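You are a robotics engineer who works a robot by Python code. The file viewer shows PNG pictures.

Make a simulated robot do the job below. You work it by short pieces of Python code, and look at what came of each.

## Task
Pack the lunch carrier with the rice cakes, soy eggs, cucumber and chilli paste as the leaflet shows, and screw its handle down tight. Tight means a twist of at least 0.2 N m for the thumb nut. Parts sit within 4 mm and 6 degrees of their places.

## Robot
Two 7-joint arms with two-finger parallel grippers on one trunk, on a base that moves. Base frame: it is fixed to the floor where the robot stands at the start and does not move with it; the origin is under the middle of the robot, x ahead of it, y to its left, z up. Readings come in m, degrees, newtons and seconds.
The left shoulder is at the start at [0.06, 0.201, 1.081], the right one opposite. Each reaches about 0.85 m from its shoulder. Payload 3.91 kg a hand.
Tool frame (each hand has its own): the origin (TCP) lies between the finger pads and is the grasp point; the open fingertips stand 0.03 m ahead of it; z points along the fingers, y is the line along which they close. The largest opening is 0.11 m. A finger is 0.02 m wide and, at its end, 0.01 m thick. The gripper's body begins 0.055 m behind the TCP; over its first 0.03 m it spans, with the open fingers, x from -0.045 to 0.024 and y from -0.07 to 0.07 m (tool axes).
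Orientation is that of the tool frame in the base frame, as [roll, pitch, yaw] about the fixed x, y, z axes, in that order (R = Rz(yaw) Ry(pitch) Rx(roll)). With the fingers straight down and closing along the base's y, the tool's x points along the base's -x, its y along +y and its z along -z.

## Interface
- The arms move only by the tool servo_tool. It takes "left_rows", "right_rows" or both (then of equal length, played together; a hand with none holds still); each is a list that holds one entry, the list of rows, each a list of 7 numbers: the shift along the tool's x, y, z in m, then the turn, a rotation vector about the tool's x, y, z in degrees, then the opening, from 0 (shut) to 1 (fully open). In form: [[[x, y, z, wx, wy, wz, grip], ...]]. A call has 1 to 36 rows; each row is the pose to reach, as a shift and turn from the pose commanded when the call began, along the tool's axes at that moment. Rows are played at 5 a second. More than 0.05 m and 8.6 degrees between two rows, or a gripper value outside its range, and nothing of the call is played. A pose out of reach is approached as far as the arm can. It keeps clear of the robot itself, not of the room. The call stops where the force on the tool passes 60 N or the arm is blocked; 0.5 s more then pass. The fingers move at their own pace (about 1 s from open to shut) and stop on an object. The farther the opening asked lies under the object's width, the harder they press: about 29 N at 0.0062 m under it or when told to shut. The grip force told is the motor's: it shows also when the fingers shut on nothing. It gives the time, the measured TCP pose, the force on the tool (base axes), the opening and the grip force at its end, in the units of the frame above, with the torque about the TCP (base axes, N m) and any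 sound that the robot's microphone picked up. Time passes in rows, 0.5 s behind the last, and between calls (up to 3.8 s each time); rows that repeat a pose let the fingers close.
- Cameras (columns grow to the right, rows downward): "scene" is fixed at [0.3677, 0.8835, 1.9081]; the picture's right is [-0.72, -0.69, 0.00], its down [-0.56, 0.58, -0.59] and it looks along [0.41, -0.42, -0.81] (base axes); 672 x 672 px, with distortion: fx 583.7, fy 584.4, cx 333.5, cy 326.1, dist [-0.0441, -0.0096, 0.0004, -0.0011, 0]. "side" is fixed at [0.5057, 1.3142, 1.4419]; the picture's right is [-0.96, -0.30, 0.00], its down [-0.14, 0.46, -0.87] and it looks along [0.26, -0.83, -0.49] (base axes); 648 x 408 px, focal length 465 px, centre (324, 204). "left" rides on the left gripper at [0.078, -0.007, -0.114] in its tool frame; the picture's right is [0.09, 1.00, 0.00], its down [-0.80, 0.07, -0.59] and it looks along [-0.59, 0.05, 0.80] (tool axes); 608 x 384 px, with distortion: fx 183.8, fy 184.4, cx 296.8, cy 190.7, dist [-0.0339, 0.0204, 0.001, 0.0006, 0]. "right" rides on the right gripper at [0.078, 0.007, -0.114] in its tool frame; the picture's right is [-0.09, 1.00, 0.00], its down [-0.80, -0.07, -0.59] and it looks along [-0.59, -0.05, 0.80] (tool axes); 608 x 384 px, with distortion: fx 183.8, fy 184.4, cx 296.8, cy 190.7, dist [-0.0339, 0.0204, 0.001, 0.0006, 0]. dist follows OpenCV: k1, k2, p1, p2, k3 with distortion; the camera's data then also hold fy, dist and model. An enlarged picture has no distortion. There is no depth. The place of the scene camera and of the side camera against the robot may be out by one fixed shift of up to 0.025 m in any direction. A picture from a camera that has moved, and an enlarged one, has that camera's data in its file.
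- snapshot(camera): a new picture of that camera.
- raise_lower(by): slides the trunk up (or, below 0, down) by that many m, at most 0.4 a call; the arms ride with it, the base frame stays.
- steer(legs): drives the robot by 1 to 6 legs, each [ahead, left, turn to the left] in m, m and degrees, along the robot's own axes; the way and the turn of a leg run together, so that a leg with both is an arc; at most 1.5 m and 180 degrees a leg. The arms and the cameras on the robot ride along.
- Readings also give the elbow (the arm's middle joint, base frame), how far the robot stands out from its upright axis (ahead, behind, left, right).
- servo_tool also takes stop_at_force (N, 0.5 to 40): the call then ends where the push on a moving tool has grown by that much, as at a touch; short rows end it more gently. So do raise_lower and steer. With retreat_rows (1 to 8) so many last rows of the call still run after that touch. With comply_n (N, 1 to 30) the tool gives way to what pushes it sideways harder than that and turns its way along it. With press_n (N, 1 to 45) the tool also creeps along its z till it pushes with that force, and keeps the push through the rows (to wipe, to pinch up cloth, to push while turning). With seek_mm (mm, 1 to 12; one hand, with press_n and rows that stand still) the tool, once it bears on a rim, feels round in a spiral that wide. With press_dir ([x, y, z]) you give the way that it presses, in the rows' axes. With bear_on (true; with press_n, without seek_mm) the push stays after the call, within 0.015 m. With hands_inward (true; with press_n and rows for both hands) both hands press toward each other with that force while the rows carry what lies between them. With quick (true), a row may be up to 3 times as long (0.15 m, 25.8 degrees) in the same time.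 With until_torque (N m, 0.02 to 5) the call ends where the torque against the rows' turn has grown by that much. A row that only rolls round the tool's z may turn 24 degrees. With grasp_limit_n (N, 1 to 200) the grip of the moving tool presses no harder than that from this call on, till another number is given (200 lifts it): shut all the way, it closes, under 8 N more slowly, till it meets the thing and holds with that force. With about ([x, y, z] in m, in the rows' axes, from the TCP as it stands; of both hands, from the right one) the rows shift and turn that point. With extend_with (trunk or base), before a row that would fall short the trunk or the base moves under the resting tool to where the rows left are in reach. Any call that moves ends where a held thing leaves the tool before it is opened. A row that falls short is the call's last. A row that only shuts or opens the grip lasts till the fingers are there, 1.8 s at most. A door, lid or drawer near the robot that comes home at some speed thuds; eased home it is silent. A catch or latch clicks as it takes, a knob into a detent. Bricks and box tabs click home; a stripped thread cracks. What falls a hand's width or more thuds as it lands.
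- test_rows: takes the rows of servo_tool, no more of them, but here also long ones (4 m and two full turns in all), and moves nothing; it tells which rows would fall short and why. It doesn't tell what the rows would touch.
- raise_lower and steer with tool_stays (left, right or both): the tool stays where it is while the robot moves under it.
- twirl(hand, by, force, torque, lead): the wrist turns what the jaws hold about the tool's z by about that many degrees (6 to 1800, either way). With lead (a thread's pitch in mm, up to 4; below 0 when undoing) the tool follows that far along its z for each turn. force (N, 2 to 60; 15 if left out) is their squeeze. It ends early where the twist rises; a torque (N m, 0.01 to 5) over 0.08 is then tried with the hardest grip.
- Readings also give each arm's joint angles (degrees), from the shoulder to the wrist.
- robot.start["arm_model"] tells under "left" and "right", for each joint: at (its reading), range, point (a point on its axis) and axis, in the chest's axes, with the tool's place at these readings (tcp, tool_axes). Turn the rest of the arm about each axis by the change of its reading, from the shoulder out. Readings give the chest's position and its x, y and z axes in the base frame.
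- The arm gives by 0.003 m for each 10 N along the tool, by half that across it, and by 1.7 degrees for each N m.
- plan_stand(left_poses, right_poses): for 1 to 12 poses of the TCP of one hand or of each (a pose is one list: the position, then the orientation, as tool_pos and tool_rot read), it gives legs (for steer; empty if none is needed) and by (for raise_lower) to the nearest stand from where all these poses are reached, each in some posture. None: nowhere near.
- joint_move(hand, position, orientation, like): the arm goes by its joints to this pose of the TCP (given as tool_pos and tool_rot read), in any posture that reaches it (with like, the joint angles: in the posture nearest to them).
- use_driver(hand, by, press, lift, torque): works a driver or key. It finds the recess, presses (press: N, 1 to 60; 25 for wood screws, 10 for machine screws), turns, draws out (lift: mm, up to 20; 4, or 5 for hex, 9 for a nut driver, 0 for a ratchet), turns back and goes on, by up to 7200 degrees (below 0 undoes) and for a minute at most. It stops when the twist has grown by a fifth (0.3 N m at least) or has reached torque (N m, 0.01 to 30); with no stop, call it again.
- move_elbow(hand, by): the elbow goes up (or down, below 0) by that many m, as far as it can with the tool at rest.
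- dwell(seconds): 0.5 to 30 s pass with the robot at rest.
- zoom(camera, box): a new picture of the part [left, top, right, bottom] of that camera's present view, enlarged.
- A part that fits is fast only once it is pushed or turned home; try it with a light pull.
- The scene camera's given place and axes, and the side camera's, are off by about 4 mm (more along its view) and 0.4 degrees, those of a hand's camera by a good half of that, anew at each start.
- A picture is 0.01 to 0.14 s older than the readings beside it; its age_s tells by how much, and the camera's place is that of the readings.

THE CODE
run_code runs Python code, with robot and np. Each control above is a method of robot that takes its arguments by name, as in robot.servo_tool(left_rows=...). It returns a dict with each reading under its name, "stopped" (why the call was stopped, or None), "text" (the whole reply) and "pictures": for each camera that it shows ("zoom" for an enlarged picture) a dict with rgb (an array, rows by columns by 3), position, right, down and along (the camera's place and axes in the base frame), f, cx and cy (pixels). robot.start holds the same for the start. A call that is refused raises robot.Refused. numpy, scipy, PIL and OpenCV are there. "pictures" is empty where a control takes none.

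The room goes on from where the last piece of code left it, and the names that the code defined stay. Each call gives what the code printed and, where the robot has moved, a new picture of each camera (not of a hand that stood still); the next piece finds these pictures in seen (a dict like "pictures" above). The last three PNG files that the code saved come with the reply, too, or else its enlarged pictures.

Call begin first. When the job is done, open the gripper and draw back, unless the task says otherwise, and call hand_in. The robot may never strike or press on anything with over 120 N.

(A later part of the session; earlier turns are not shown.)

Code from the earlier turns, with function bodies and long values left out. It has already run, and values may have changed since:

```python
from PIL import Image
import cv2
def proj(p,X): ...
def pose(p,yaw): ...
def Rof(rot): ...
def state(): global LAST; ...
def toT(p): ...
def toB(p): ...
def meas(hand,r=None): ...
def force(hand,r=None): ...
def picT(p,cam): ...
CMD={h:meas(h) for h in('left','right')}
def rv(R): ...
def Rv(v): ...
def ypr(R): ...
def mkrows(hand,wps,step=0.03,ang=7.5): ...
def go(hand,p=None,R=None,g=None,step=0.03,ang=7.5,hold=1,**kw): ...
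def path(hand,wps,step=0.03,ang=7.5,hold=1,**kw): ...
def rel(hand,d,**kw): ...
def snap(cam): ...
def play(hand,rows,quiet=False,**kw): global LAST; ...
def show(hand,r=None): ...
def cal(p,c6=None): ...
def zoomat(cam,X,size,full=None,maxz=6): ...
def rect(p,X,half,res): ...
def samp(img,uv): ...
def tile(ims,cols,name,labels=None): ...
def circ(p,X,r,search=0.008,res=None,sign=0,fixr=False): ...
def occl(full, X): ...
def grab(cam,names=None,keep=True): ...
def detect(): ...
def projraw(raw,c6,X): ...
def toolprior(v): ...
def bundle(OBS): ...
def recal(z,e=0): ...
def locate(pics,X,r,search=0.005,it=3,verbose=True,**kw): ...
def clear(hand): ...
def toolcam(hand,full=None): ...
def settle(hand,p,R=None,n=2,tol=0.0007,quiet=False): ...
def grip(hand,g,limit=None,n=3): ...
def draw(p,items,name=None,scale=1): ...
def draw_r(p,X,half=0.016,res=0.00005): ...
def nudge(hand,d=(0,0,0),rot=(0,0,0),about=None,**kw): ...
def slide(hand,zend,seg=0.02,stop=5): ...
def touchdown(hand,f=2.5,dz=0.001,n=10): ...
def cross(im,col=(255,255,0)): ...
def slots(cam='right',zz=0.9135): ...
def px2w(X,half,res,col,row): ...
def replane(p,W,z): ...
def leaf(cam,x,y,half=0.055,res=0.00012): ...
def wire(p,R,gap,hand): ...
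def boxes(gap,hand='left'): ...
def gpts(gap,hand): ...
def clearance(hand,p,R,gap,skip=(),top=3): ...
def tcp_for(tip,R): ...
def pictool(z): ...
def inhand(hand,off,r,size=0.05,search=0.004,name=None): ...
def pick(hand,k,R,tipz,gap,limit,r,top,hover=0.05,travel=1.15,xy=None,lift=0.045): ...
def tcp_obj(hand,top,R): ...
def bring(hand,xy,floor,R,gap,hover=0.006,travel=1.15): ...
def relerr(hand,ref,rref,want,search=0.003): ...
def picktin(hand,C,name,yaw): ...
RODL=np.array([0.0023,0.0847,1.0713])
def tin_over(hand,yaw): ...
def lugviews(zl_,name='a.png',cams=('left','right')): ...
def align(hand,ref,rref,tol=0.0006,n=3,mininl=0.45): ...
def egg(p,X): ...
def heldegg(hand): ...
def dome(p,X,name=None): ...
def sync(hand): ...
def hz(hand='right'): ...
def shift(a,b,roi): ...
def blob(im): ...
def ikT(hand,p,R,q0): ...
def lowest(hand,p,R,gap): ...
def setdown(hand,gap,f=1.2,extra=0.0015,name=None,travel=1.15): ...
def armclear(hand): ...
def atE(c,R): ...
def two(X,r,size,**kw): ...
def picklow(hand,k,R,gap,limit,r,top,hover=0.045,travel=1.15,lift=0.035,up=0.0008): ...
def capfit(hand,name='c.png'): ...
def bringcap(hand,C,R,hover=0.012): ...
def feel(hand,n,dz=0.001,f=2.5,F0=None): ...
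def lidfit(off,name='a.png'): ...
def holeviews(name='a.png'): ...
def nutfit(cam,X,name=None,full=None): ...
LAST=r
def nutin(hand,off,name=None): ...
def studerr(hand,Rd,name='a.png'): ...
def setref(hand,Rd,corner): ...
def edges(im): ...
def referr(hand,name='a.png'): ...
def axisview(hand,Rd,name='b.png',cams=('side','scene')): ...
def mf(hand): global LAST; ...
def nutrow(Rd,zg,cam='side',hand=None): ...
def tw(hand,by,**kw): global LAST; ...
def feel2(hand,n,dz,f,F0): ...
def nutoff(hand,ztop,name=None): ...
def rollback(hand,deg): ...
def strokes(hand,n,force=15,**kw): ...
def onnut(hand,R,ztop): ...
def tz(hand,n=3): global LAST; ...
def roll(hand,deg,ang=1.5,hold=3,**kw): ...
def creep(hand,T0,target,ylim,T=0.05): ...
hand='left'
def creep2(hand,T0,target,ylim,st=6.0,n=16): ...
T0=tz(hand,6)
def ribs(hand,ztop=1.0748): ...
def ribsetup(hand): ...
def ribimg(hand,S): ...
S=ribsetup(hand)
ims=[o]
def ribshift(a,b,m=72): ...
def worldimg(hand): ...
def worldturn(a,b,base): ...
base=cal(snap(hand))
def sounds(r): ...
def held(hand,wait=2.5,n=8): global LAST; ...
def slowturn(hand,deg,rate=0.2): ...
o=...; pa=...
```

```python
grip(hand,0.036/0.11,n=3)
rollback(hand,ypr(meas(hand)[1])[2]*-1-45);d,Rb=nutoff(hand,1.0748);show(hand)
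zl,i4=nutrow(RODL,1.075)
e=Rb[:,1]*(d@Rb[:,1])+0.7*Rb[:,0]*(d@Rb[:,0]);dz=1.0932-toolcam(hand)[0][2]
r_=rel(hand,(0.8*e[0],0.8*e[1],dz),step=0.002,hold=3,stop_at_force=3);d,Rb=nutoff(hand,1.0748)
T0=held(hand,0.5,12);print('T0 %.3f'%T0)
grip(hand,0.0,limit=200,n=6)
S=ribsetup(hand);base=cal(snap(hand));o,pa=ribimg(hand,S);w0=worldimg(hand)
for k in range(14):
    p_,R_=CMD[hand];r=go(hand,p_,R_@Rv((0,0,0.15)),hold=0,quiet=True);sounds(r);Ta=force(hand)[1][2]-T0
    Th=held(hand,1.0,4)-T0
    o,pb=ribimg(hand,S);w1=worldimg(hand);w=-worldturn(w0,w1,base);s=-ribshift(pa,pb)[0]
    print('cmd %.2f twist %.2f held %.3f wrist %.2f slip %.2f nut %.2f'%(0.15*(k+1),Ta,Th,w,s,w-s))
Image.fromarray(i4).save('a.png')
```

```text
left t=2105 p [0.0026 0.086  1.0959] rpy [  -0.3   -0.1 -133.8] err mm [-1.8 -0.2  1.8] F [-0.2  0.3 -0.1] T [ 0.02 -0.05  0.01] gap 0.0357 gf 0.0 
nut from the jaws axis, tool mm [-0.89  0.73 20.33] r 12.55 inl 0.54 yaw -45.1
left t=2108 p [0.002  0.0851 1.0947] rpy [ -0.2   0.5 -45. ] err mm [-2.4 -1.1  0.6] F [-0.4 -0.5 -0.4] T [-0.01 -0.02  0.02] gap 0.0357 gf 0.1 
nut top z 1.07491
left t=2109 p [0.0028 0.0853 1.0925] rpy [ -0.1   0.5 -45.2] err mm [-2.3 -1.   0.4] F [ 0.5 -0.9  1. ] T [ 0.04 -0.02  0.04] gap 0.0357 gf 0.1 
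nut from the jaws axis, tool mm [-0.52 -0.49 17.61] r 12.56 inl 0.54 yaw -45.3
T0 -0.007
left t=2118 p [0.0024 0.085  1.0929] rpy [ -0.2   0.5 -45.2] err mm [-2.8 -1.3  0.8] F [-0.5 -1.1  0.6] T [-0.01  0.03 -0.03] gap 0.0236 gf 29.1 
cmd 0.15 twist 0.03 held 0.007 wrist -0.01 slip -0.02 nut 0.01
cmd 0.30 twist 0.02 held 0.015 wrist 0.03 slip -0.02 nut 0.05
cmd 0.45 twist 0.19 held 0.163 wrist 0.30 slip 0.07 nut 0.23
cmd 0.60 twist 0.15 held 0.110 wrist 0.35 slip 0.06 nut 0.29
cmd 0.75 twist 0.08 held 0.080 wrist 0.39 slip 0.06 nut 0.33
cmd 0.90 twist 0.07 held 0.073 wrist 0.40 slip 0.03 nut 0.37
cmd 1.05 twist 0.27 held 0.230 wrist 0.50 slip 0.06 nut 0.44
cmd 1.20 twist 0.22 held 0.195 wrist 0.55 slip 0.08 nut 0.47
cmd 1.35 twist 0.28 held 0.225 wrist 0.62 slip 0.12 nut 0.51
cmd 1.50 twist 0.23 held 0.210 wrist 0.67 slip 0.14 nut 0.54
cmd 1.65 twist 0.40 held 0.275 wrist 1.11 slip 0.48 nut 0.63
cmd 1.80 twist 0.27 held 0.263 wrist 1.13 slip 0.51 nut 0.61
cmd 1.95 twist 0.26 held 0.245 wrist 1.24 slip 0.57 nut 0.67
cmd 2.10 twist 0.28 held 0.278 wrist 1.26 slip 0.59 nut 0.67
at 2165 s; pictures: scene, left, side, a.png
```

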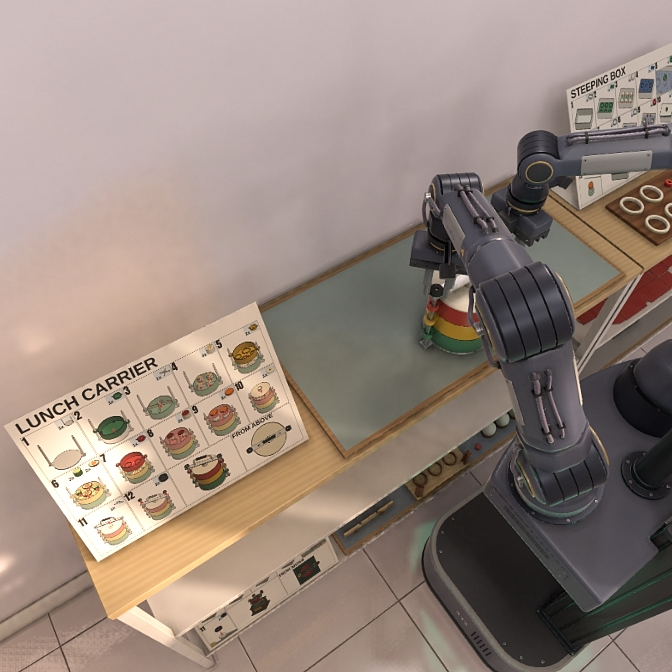

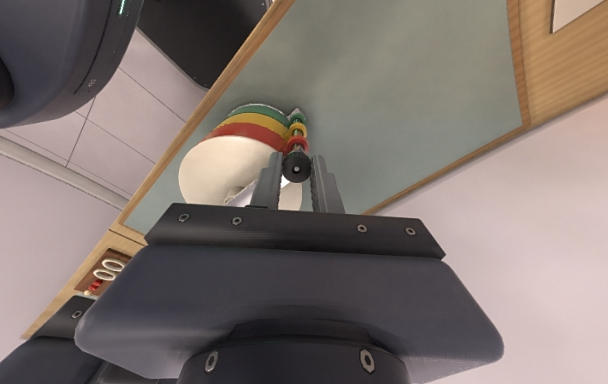

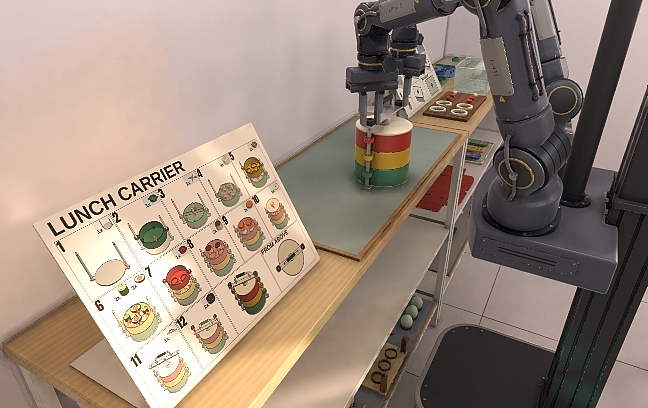

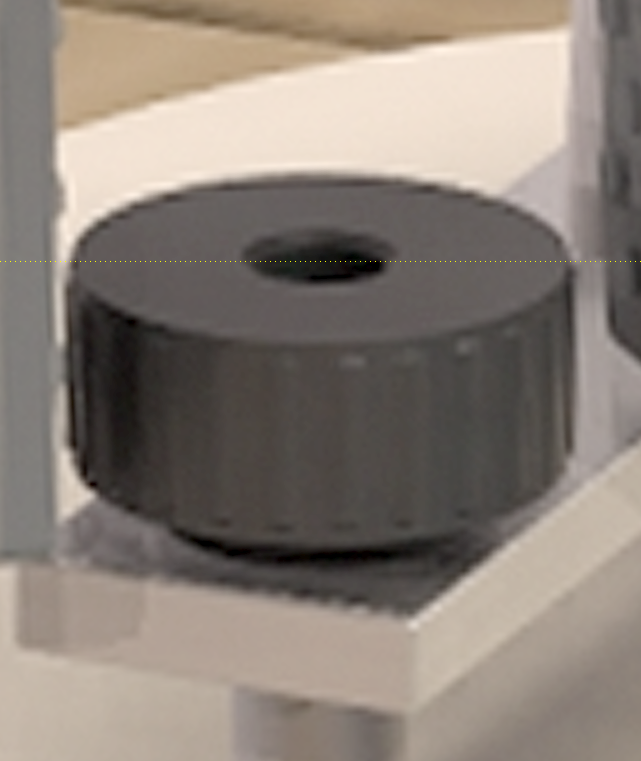

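```python
for k in range(12):
    p_,R_=CMD[hand];r=go(hand,p_,R_@Rv((0,0,0.35)),hold=0,quiet=True);sounds(r);Ta=force(hand)[1][2]-T0
    Th=held(hand,1.0,4)-T0
    o,pb=ribimg(hand,S);w1=worldimg(hand);w=-worldturn(w0,w1,base);s=-ribshift(pa,pb)[0]
    print('cmd %.2f twist %.2f held %.3f wrist %.2f slip %.2f nut %.2f'%(2.1+0.35*(k+1),Ta,Th,w,s,w-s),np.round(force('right')[0],1))
```

```text
cmd 2.45 twist 0.39 held 0.303 wrist 1.72 slip 1.03 nut 0.69 [-1.   1.5  0.6]
cmd 2.80 twist 0.39 held 0.283 wrist 2.23 slip 1.62 nut 0.61 [-2.2  1.5 -0.4]
cmd 3.15 twist 0.26 held 0.255 wrist 2.26 slip 1.66 nut 0.60 [-0.8  0.8  0.7]
cmd 3.50 twist 0.36 held 0.283 wrist 2.78 slip 2.17 nut 0.61 [-1.5  0.5  0. ]
cmd 3.85 twist 0.40 held 0.293 wrist 3.30 slip 2.71 nut 0.59 [-1.8  0.2  0.1]
cmd 4.20 twist 0.27 held 0.268 wrist 3.33 slip 2.74 nut 0.59 [-1.7  1.4 -0.3]
cmd 4.55 twist 0.39 held 0.255 wrist 3.89 slip 3.27 nut 0.62 [-1.   0.6 -0.1]
cmd 4.90 twist 0.35 held 0.300 wrist 4.39 slip 3.78 nut 0.61 [-1.8 -0.3  0.1]
cmd 5.25 twist 0.36 held 0.275 wrist 4.43 slip 3.82 nut 0.61 [-1.3  0.4 -0.2]
cmd 5.60 twist 0.36 held 0.260 wrist 5.02 slip 4.41 nut 0.61 [-0.7  0.4 -0.8]
cmd 5.95 twist 0.24 held 0.232 wrist 5.04 slip 4.45 nut 0.58 [-1.5 -0.  -0.9]
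cmd 6.30 twist 0.34 held 0.247 wrist 5.66 slip 5.05 nut 0.61 [-2.3  0.3  0.5]
at 2206 s; pictures: scene, left, side, 3306_zoom.png, 3314_zoom.png, 3322_zoom.png
```

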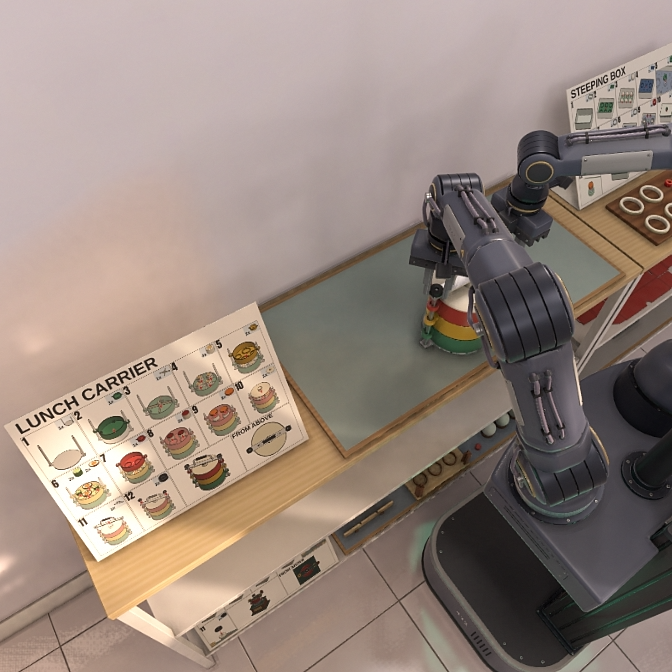

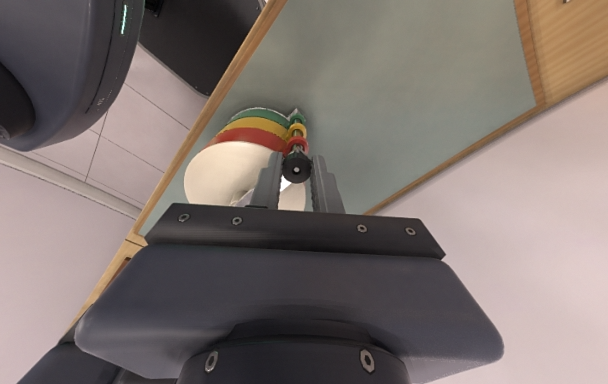

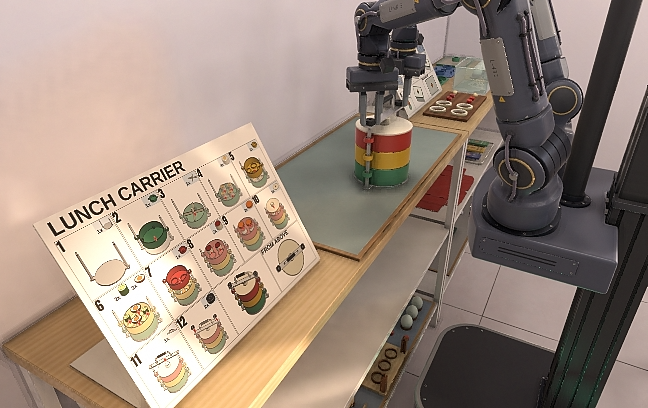

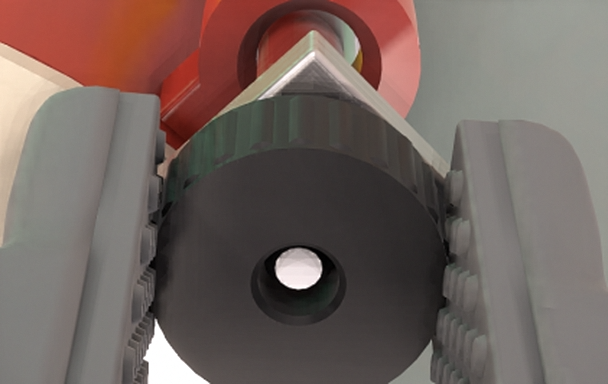

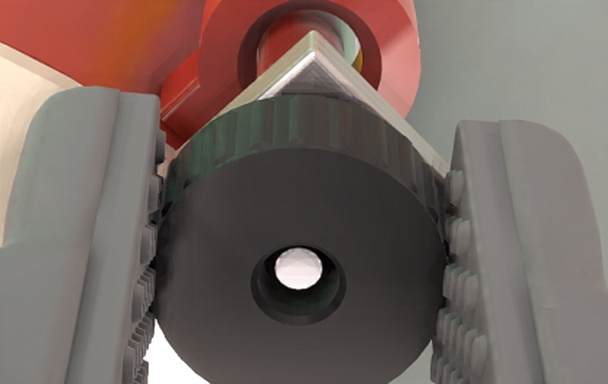

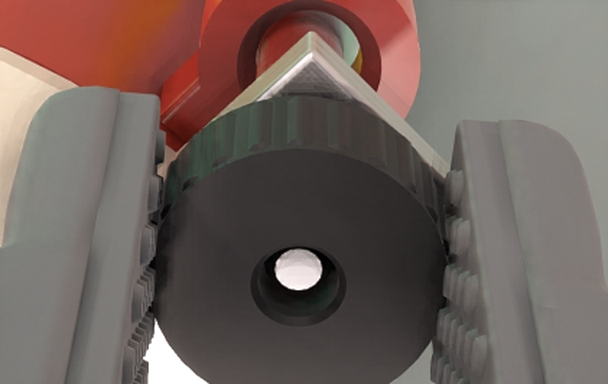

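```python
grip('left',0.034/0.11,n=3);d,Rb=nutoff('left',1.0748)
e=Rb[:,1]*(d@Rb[:,1])
if np.linalg.norm(e)>0.0005: rel('left',(0.8*e[0],0.8*e[1],0),hold=3,quiet=True)
grip('left',0.0,limit=12,n=5)
hand='right'
grip(hand,0.036/0.11,n=3);rollback(hand,40);d,Rb=nutoff(hand,1.0745)
e=Rb[:,1]*(d@Rb[:,1])+Rb[:,0]*0.7*((d@Rb[:,0])-0.0005);dz=1.0928-toolcam(hand)[0][2]
r_=rel(hand,(0.8*e[0],0.8*e[1],dz),step=0.002,hold=3,stop_at_force=3);d,Rb=nutoff(hand,1.0745)
T0=held(hand,0.5,12);print('T0 %.3f'%T0)
grip(hand,0.0,limit=200,n=6)
def worldturn(a,b,base,C=(0.003,-0.12,0.889)):
    ia=dict(base);ia['rgb']=a['rgb'];ib=dict(base);ib['rgb']=b['rgb']
    C=np.array(C);res=0.001
    A=rect(ia,C,0.32,res).astype(np.float32).mean(2);B=rect(ib,C,0.32,res).astype(np.float32).mean(2)
    n=A.shape[0];g=-(np.arange(n)-(n-1)/2)*res;U,V=np.meshgrid(C[0]+g,C[1]+g,indexing='ij')
    uv=proj(base,np.c_[U.ravel(),V.ravel(),np.full(n*n,0.889)]).reshape(n,n,2)
    m=(uv[...,1]>6)&(uv[...,1]<195)&(uv[...,0]>6)&(uv[...,0]<600)&(U>-0.112)&(U<0.31)&~((uv[...,0]>185)&(uv[...,0]<365)&(uv[...,1]>95))
    A=cv2.GaussianBlur(A,(0,0),1.5);B=cv2.GaussianBlur(B,(0,0),1.5)
    W=np.eye(2,3,dtype=np.float32);cc,W=cv2.findTransformECC(A,B,W,cv2.MOTION_EUCLIDEAN,(3,100,1e-7),m.astype(np.uint8),1)
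    return np.degrees(np.arctan2(W[1,0],W[0,0]))
S=ribsetup(hand)
def probe(hand,n,st):
    base=cal(snap(hand));o,pa=ribimg(hand,S);w0=worldimg(hand);ims=[o];W=Sl=0;y0=ypr(meas(hand)[1])[2]
    for k in range(n):
        p_,R_=CMD[hand];r=go(hand,p_,R_@Rv((0,0,st)),hold=0,ang=0.5,quiet=True);sounds(r);Ta=force(hand)[1][2]-T0
        Th=held(hand,1.0,4)-T0
        o,pb=ribimg(hand,S);w1=worldimg(hand);w=-worldturn(w0,w1,base);s,q=ribshift(pa,pb,30);W+=w;Sl+=-s;w0=w1;pa=pb
        print('cmd %.2f twist %.2f held %.3f wrist %.2f (yaw %.1f) slip %.2f (%.2f) nut %.2f'%(st*(k+1),Ta,Th,W,y0-ypr(meas(hand)[1])[2],Sl,q,W-Sl),np.round(force('left' if hand=='right' else 'right')[0],1))
    tile(ims+[o],1,'a.png')
probe(hand,14,0.35)
```

```text
left t=2207 p [0.0035 0.0851 1.092 ] rpy [ -0.1   0.6 -51.5] err mm [-1.7 -1.2 -0.1] F [-0.3 -0.5  0.3] T [-0.    0.01  0.  ] gap 0.034 gf 0.1 
nut from the jaws axis, tool mm [-1.12  0.31 17.88] r 12.63 inl 0.57 yaw -51.5
left t=2209 p [0.004  0.0848 1.0925] rpy [ -0.2   0.6 -51.5] err mm [-1.1 -1.5  0.4] F [1.5 0.7 1.5] T [-0.   -0.03 -0.03] gap 0.0245 gf 11.0 
right t=2210 p [-0.001  -0.0879  1.0931] rpy [ 0.1 -0.2 90. ] err mm [ 0.5  2.3 -0.8] F [-0.2  0.1  0.8] T [-0.03  0.01  0.02] gap 0.0355 gf 0.0 
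nut from the jaws axis, tool mm [-0.14  0.16 18.03] r 12.61 inl 0.51 yaw 130.2
right t=2212 p [-0.0015 -0.0878  1.0935] rpy [  0.2   0.1 130. ] err mm [ 0.3  2.2 -0.7] F [ 0.  -0.1  0.4] T [ 0.   -0.01  0.  ] gap 0.0355 gf 0.1 
nut from the jaws axis, tool mm [ 0.63 -0.22 19.12] r 12.64 inl 0.52 yaw 130.0
T0 0.008
right t=2221 p [-0.0007 -0.09    1.0942] rpy [  0.2   0.1 130. ] err mm [ 1.1 -0.1  0. ] F [-0.7  1.4  0.6] T [ 0.01 -0.04 -0.01] gap 0.0235 gf 28.9 
cmd 0.35 twist 0.15 held 0.042 wrist 0.45 (yaw 0.5) slip 0.17 (0.97) nut 0.28 [ 1.4 -0.5  2.3]
cmd 0.70 twist 0.13 held 0.039 wrist 0.88 (yaw 0.8) slip 0.35 (0.96) nut 0.54 [-0.6 -0.3  2.4]
cmd 1.05 twist 0.04 held 0.042 wrist 0.91 (yaw 0.8) slip 0.41 (0.97) nut 0.50 [-0.1 -0.5  2.9]
cmd 1.40 twist 0.16 held 0.032 wrist 1.33 (yaw 1.4) slip 0.68 (0.89) nut 0.65 [1.  0.1 3. ]
cmd 1.75 twist 0.14 held 0.034 wrist 1.72 (yaw 1.7) slip 0.90 (0.88) nut 0.81 [ 0.7 -0.7  2.4]
cmd 2.10 twist 0.15 held 0.047 wrist 2.16 (yaw 2.1) slip 1.15 (0.97) nut 1.00 [0.3 0.3 1.6]
cmd 2.45 twist 0.11 held 0.052 wrist 2.58 (yaw 2.5) slip 1.43 (0.96) nut 1.15 [0.5 0.  1. ]
cmd 2.80 twist 0.14 held 0.044 wrist 2.99 (yaw 3.0) slip 1.72 (0.96) nut 1.27 [0.3 1.3 1.5]
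cmd 3.15 twist 0.08 held 0.044 wrist 3.01 (yaw 3.1) slip 1.79 (0.98) nut 1.22 [0.9 0.3 1.5]
cmd 3.50 twist 0.13 held 0.057 wrist 3.39 (yaw 3.4) slip 2.04 (0.97) nut 1.35 [0.5 0.6 1.3]
cmd 3.85 twist 0.12 held 0.072 wrist 3.76 (yaw 3.8) slip 2.31 (0.96) nut 1.45 [ 0.9 -0.2  1.2]
cmd 4.20 twist 0.11 held 0.044 wrist 4.16 (yaw 4.1) slip 2.68 (0.91) nut 1.48 [-0.2 -0.   1.9]
cmd 4.55 twist 0.07 held -0.058 wrist 5.05 (yaw 4.9) slip 3.80 (0.89) nut 1.25 [0.4 1.2 1.6]
cmd 4.90 twist -0.07 held -0.053 wrist 5.38 (yaw 5.1) slip 4.97 (0.82) nut 0.41 [0.1 1.5 2.8]
at 2269 s; pictures: scene, right, side, a.png
```

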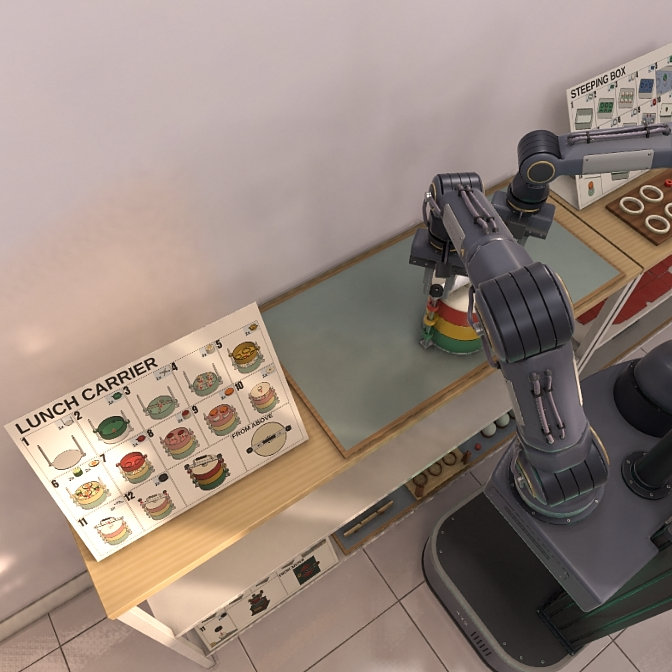

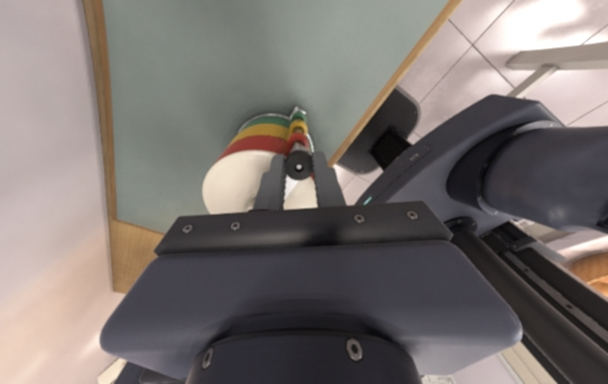

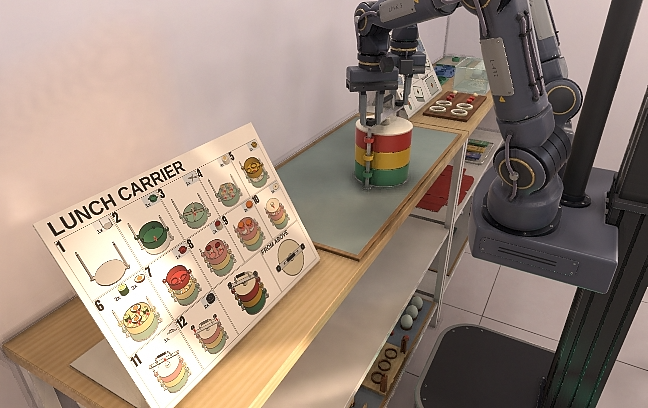

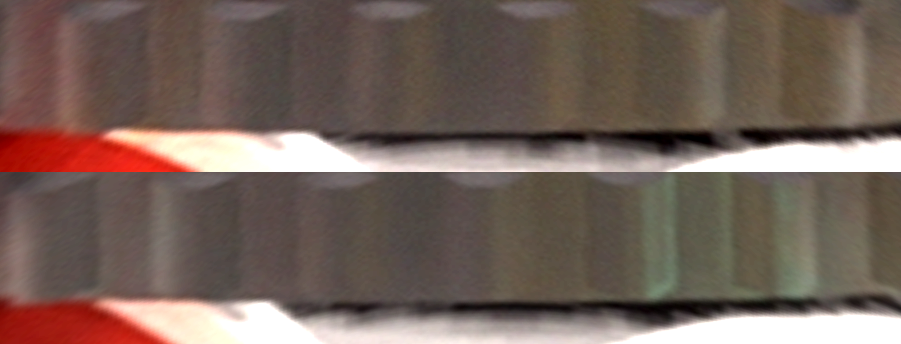

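```python
S=ribsetup(hand);print(LAST['right_finger_gap'],LAST['right_grasp_force'])
probe(hand,22,0.7);show(hand)
```

```text
0.0232 28.9
cmd 0.70 twist 0.12 held -0.056 wrist 0.46 (yaw 0.7) slip 1.19 (0.83) nut -0.72 [-0.6 -0.2  2.1]
cmd 1.40 twist 0.16 held -0.038 wrist 1.26 (yaw 1.4) slip 1.81 (0.94) nut -0.55 [0.3 1.  2.6]
cmd 2.10 twist 0.13 held 0.064 wrist 1.65 (yaw 1.7) slip 1.87 (0.96) nut -0.22 [-0.6  0.7  1.6]
cmd 2.80 twist 0.18 held 0.052 wrist 2.30 (yaw 2.4) slip 1.88 (0.85) nut 0.42 [-0.3  0.6  2. ]
cmd 3.50 twist 0.27 held 0.057 wrist 3.33 (yaw 3.4) slip 2.15 (0.97) nut 1.19 [ 0.3 -0.3  2.2]
cmd 4.20 twist 0.18 held 0.054 wrist 3.72 (yaw 3.7) slip 2.19 (0.86) nut 1.53 [0.7 1.1 0.2]
cmd 4.90 twist 0.23 held 0.057 wrist 4.75 (yaw 4.9) slip 2.38 (0.84) nut 2.37 [0.2 0.1 1.9]
cmd 5.60 twist 0.16 held 0.067 wrist 5.09 (yaw 5.2) slip 2.33 (0.96) nut 2.76 [ 1.2 -0.5  2.3]
cmd 6.30 twist 0.22 held -0.001 wrist 5.83 (yaw 6.1) slip 2.62 (0.84) nut 3.21 [0.8 1.3 2. ]
cmd 7.00 twist 0.17 held 0.074 wrist 6.27 (yaw 6.6) slip 2.69 (0.95) nut 3.58 [1.5 0.4 1.8]
cmd 7.70 twist 0.27 held 0.077 wrist 7.33 (yaw 7.6) slip 2.81 (0.93) nut 4.52 [0.3 1.5 1.5]
cmd 8.40 twist 0.18 held 0.079 wrist 7.73 (yaw 8.1) slip 2.82 (0.84) nut 4.91 [0.6 1.2 1.9]
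cmd 9.10 twist 0.28 held 0.074 wrist 8.72 (yaw 9.0) slip 2.90 (0.85) nut 5.82 [0.3 1.6 2.3]
cmd 9.80 twist 0.16 held 0.042 wrist 9.11 (yaw 9.4) slip 2.97 (0.94) nut 6.14 [1.1 0.  2.7]
cmd 10.50 twist 0.25 held 0.064 wrist 10.05 (yaw 10.4) slip 2.96 (0.94) nut 7.09 [1.4 0.9 1.7]
cmd 11.20 twist 0.19 held 0.069 wrist 10.46 (yaw 11.0) slip 2.94 (0.84) nut 7.52 [0.7 1.1 1.5]
cmd 11.90 twist 0.18 held 0.072 wrist 11.19 (yaw 11.6) slip 3.10 (0.84) nut 8.09 [0.6 0.3 2.1]
cmd 12.60 twist 0.27 held 0.067 wrist 12.10 (yaw 12.5) slip 3.11 (0.95) nut 8.99 [ 1.6 -0.1  2.2]
cmd 13.30 twist 0.23 held 0.069 wrist 12.45 (yaw 12.9) slip 3.00 (0.84) nut 9.46 [ 1.9 -0.3  1. ]
cmd 14.00 twist 0.29 held 0.074 wrist 13.48 (yaw 14.1) slip 3.22 (0.86) nut 10.26 [ 0.7 -1.6  2. ]
cmd 14.70 twist 0.22 held 0.087 wrist 13.85 (yaw 14.3) slip 3.17 (0.95) nut 10.67 [ 1.6 -0.4  1.4]
cmd 15.40 twist 0.24 held 0.082 wrist 14.86 (yaw 15.3) slip 3.22 (0.83) nut 11.63 [1.3 1.3 1.7]
right t=2349 p [-0.001  -0.0889  1.0935] rpy [  0.2   0.  109.6] err mm [ 0.7  1.  -0.7] F [-1.6 -2.1  0. ] T [-0.01 -0.02  0.09] gap 0.023 gf 28.7
at 2349 s; pictures: scene, right, side, a.png
```

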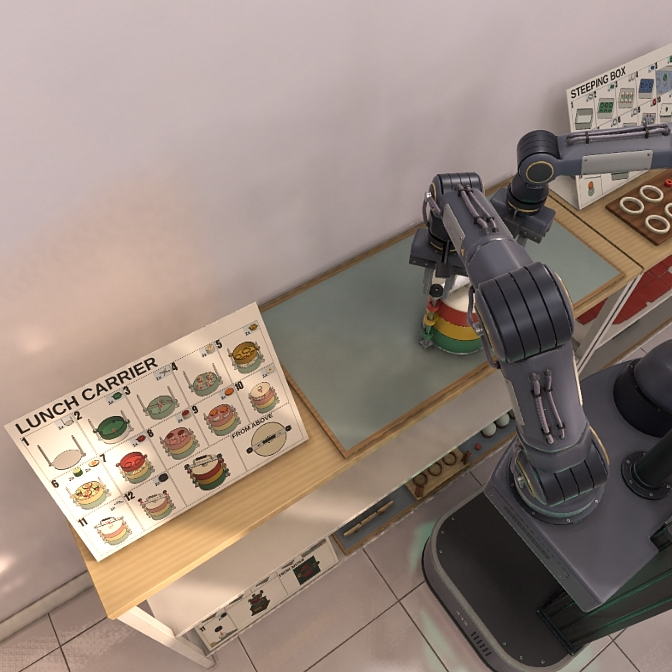

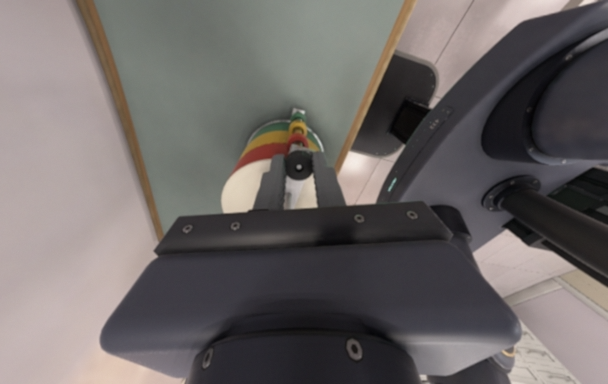

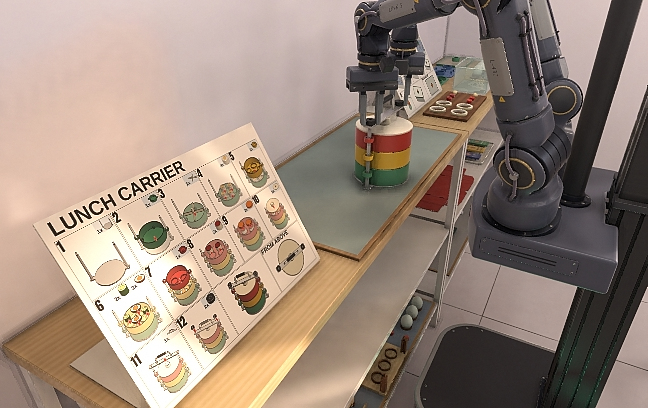

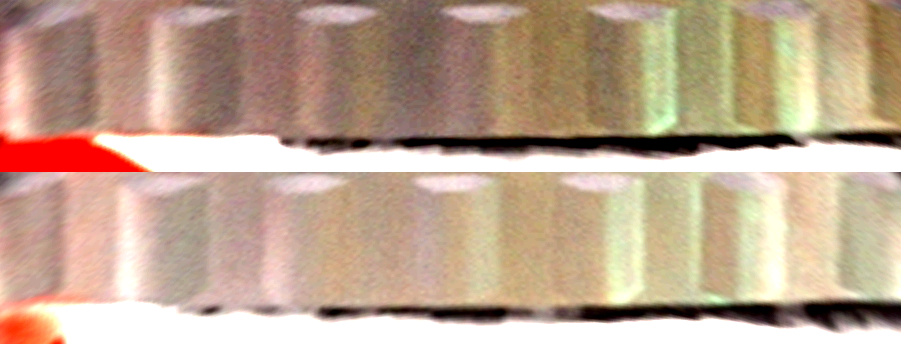

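```python
def drawup(hand,ylim,target=0.26,rate=0.12,per=2):
    o,pa=ribimg(hand,S);tot=0
    while True:
        Td=[];sl=0
        for i in range(per):
            Td+=slowturn(hand,rate*35,rate);o,pb=ribimg(hand,S);s,q=ribshift(pa,pb,50);sl+=-s;pa=pb
        Th=held(hand,2.0,5)-T0;y=ypr(meas(hand)[1])[2];tot+=per*rate*35-sl
        print('yaw %.1f'%y,'turning',Td,'held %.3f'%Th,'slip %.1f (%.2f)'%(sl,q),'nut total %.1f'%tot,'F',np.round(force('right')[0],1),np.round(force('left')[0],1))
        if LAST['stopped'] or Th>target or y-per*rate*35<ylim: return Th
Th=drawup(hand,42)
```

```text
yaw 101.4 turning [0.27, 0.24] held 0.058 slip 0.3 (0.77) nut total 8.1 F [0.3 0.4 2.7] [0.8 0.5 2.4]
yaw 93.2 turning [0.13, 0.21] held 0.098 slip 0.5 (0.79) nut total 15.9 F [-2.9 -1.5  2.3] [1.4 0.5 1.9]
yaw 84.6 turning [0.2, 0.25] held 0.068 slip 0.7 (0.90) nut total 23.6 F [ 0.5 -0.2  1.9] [1.8 0.2 1.7]
yaw 76.3 turning [0.2, 0.17] held 0.106 slip 0.8 (0.91) nut total 31.2 F [ 0.3 -2.3  0.8] [-0.4  1.4  2.5]
yaw 67.8 turning [0.2, 0.22] held 0.108 slip -0.0 (0.90) nut total 39.6 F [-2.5  1.7  2.5] [ 1.4 -0.6  1.7]
yaw 59.4 turning [0.15, 0.32] held 0.080 slip 1.0 (0.92) nut total 47.0 F [ 0.5  0.1 -0.5] [0.5 1.2 2.2]
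yaw 51.2 turning [0.19, 0.18] held 0.106 slip 0.7 (0.92) nut total 54.7 F [-3.1 -0.   0. ] [1.2 1.5 2.4]
yaw 42.6 turning [0.21, 0.34] held 0.140 slip 1.5 (0.88) nut total 61.6 F [-1.7  1.   1.1] [ 0.9 -0.9  0.8]
at 2499 s; pictures: scene, right, side, 3717_zoom.png, 3725_zoom.png, 3727_zoom.png
```

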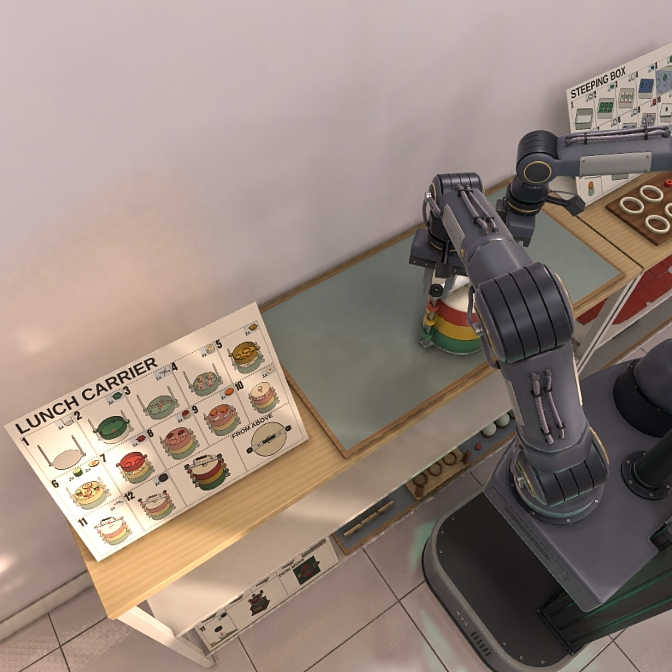

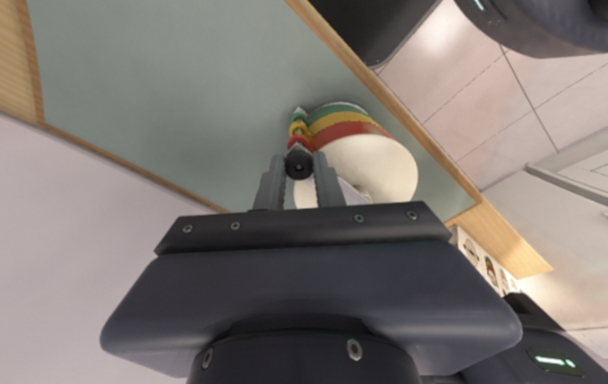

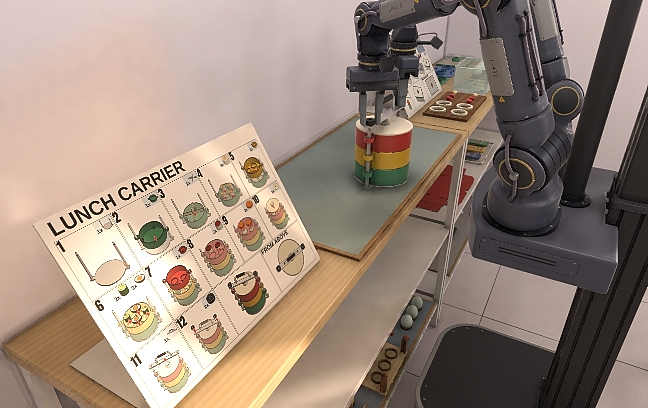

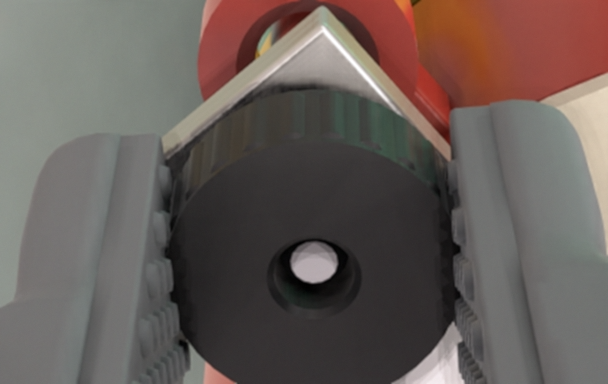

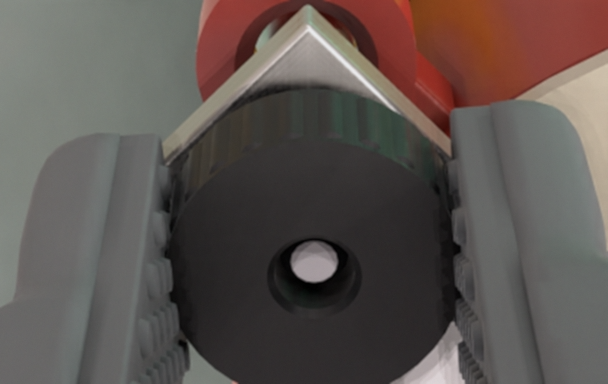

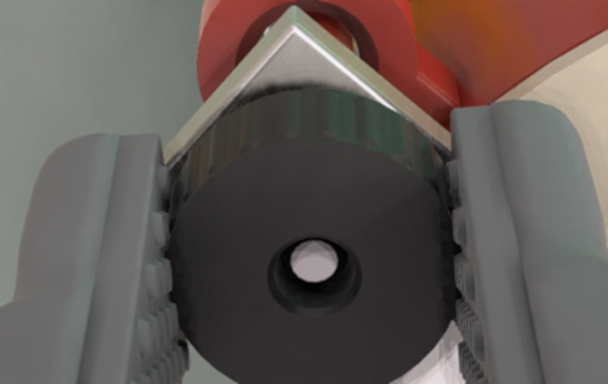

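```python
def regrip(hand,back,ztcp,ztop):
    global T0,S
    grip(hand,0.036/0.11,n=3);rollback(hand,back);d,Rb=nutoff(hand,ztop)
    e=Rb[:,1]*(d@Rb[:,1])+Rb[:,0]*0.7*((d@Rb[:,0])-(0.0005 if hand=='right' else -0.0003));dz=ztcp-toolcam(hand)[0][2]
    r_=rel(hand,(0.8*e[0],0.8*e[1],0.7*dz),step=0.002,hold=3,quiet=True);d,Rb=nutoff(hand,ztop)
    T0=held(hand,0.5,8);print('T0 %.3f'%T0,'Fz',force(hand)[0][2])
    grip(hand,0.0,limit=200,n=6);S=ribsetup(hand)
regrip(hand,96,1.093,1.0745)
Th=drawup(hand,90)
```

```text
right t=2500 p [-0.0008 -0.0891  1.0938] rpy [ 0.1  0.4 42.6] err mm [ 1.   0.8 -0.4] F [ 0.9 -0.3  0.5] T [-0.01 -0.01  0.01] gap 0.0362 gf 0.1 
nut from the jaws axis, tool mm [ 0.26  0.72 19.1 ] r 12.62 inl 0.57 yaw 138.1
nut from the jaws axis, tool mm [ 0.04  0.51 19.11] r 12.65 inl 0.57 yaw 138.0
T0 0.001 Fz 0.6
right t=2511 p [-0.0013 -0.0902  1.0943] rpy [  0.3  -0.2 138.6] err mm [1.  0.1 0.5] F [ 0.6 -0.6  1.3] T [ 0.03 -0.    0.01] gap 0.0237 gf 28.8 
yaw 130.3 turning [0.16, 0.2] held 0.059 slip 4.8 (0.92) nut total 3.6 F [ 0.4 -0.6  1.5] [1.3 0.2 1.6]
yaw 121.8 turning [0.2, 0.06] held -0.037 slip 7.8 (0.90) nut total 4.1 F [-1.5 -4.8  1.8] [2.  1.4 1.5]
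yaw 113.1 turning [0.17, 0.37] held 0.125 slip 5.3 (0.82) nut total 7.2 F [-0.2 -0.6  2.7] [ 0.6 -0.3  0.9]
yaw 105.2 turning [0.26, 0.25] held 0.109 slip 1.7 (0.90) nut total 14.0 F [-3.7 -1.2 -0.6] [2.2 1.6 0. ]
yaw 96.5 turning [0.23, 0.4] held 0.139 slip 1.8 (0.90) nut total 20.6 F [ 0.1 -0.3  2. ] [1.4 0.8 0.7]
at 2605 s; pictures: scene, right, side, 3790_zoom.png, 3798_zoom.png, 3800_zoom.png
```

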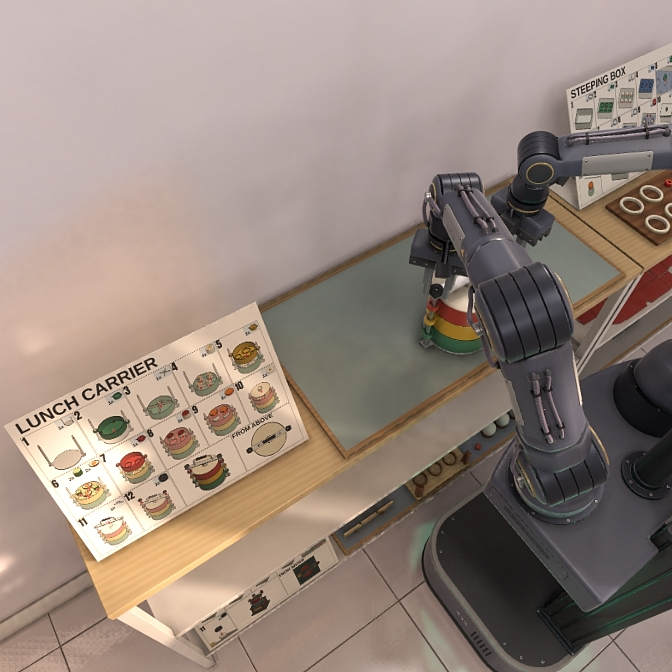

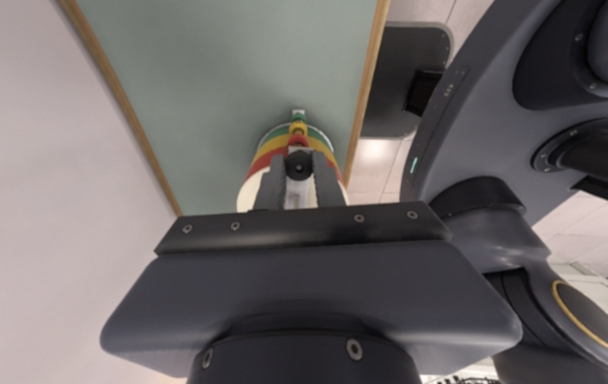

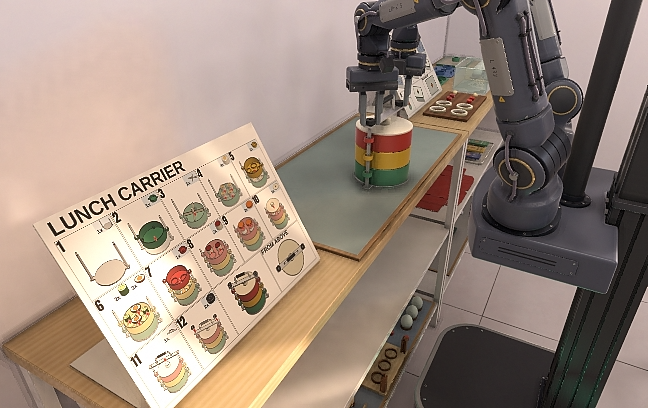

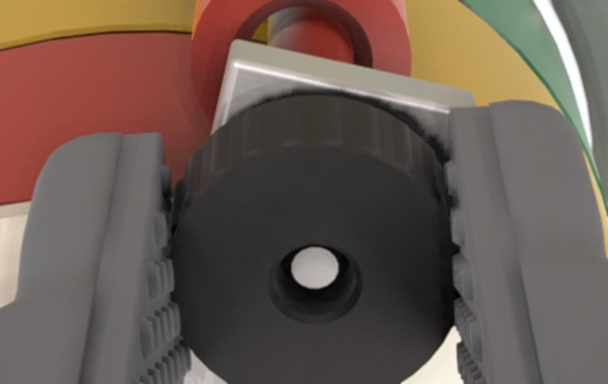

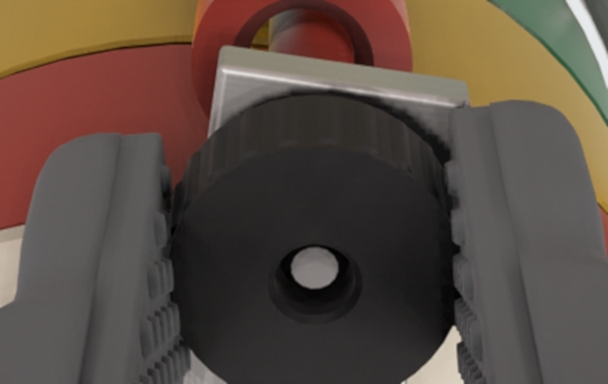

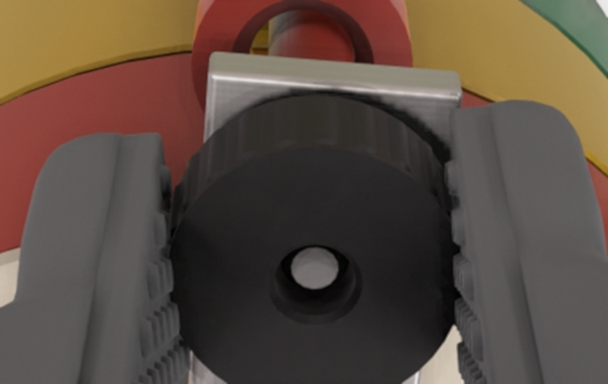

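```python
Th=drawup(hand,42)
```

```text
yaw 88.1 turning [0.2, 0.33] held 0.155 slip 2.4 (0.93) nut total 6.0 F [-3.  -1.3  0.5] [ 1.5  1.  -0.1]
yaw 80.4 turning [0.4, 0.27] held 0.271 slip 5.7 (0.85) nut total 8.7 F [-4.   0.3  0.9] [2.  0.2 0.6]
at 2643 s; pictures: scene, right, side, 3812_zoom.png, 3820_zoom.png, 3822_zoom.png
```

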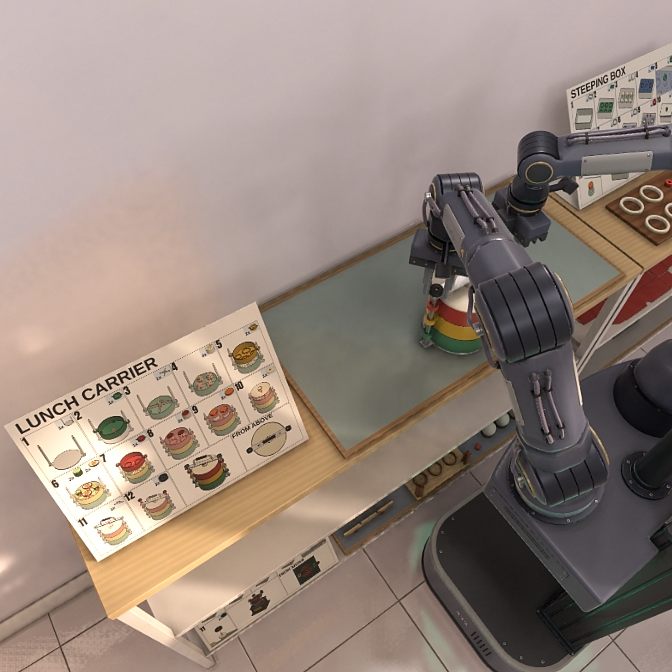

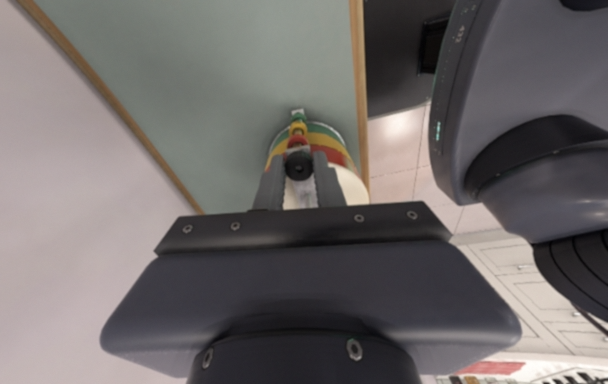

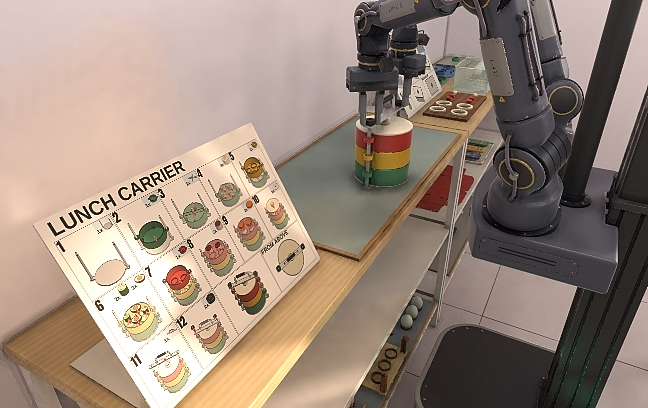

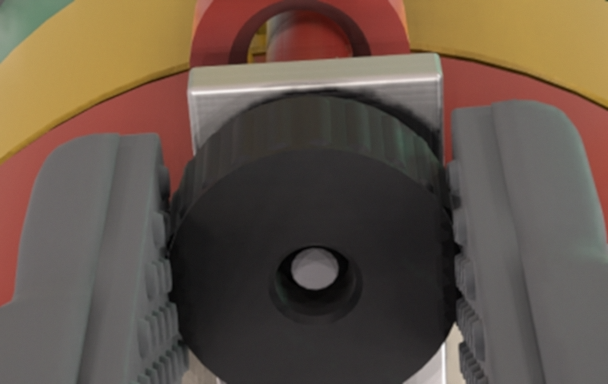

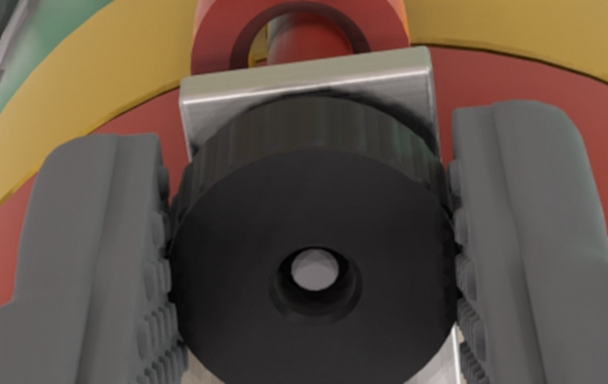

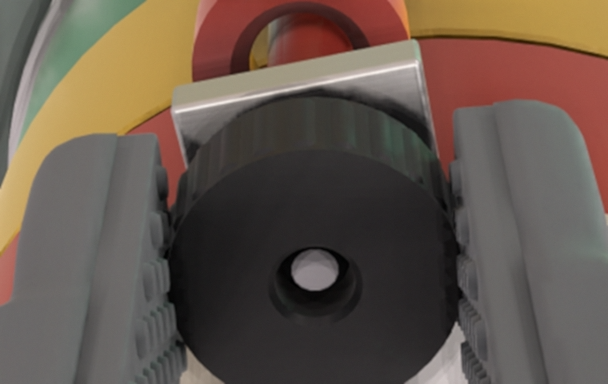

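```python
print('held %.3f'%(held(hand,3,8)-T0))
S=ribsetup(hand);probe(hand,8,0.35)
```

```text
held 0.260
cmd 0.35 twist 0.34 held 0.264 wrist 0.51 (yaw 0.5) slip 0.48 (0.92) nut 0.03 [1.7 0.5 0.1]
cmd 0.70 twist 0.31 held 0.236 wrist 1.01 (yaw 1.1) slip 0.94 (0.94) nut 0.07 [ 1.1 -1.1 -0.4]
cmd 1.05 twist 0.23 held 0.234 wrist 1.18 (yaw 1.1) slip 0.99 (0.97) nut 0.20 [ 1.  -1.5 -0.1]
cmd 1.40 twist 0.35 held 0.266 wrist 1.66 (yaw 1.6) slip 1.52 (0.92) nut 0.14 [ 1.6  0.  -0.1]
cmd 1.75 twist 0.27 held 0.256 wrist 1.90 (yaw 1.6) slip 1.60 (0.98) nut 0.30 [0.8 0.1 0.5]
cmd 2.10 twist 0.26 held 0.209 wrist 2.49 (yaw 2.4) slip 2.37 (0.93) nut 0.13 [ 1.7 -0.   0.2]
cmd 2.45 twist 0.22 held 0.181 wrist 2.64 (yaw 2.5) slip 2.46 (0.97) nut 0.18 [ 1.2  0.9 -0.4]
cmd 2.80 twist 0.29 held 0.231 wrist 3.24 (yaw 3.1) slip 3.03 (0.93) nut 0.21 [ 0.9  1.  -0.4]
at 2677 s; pictures: scene, right, side, a.png
```

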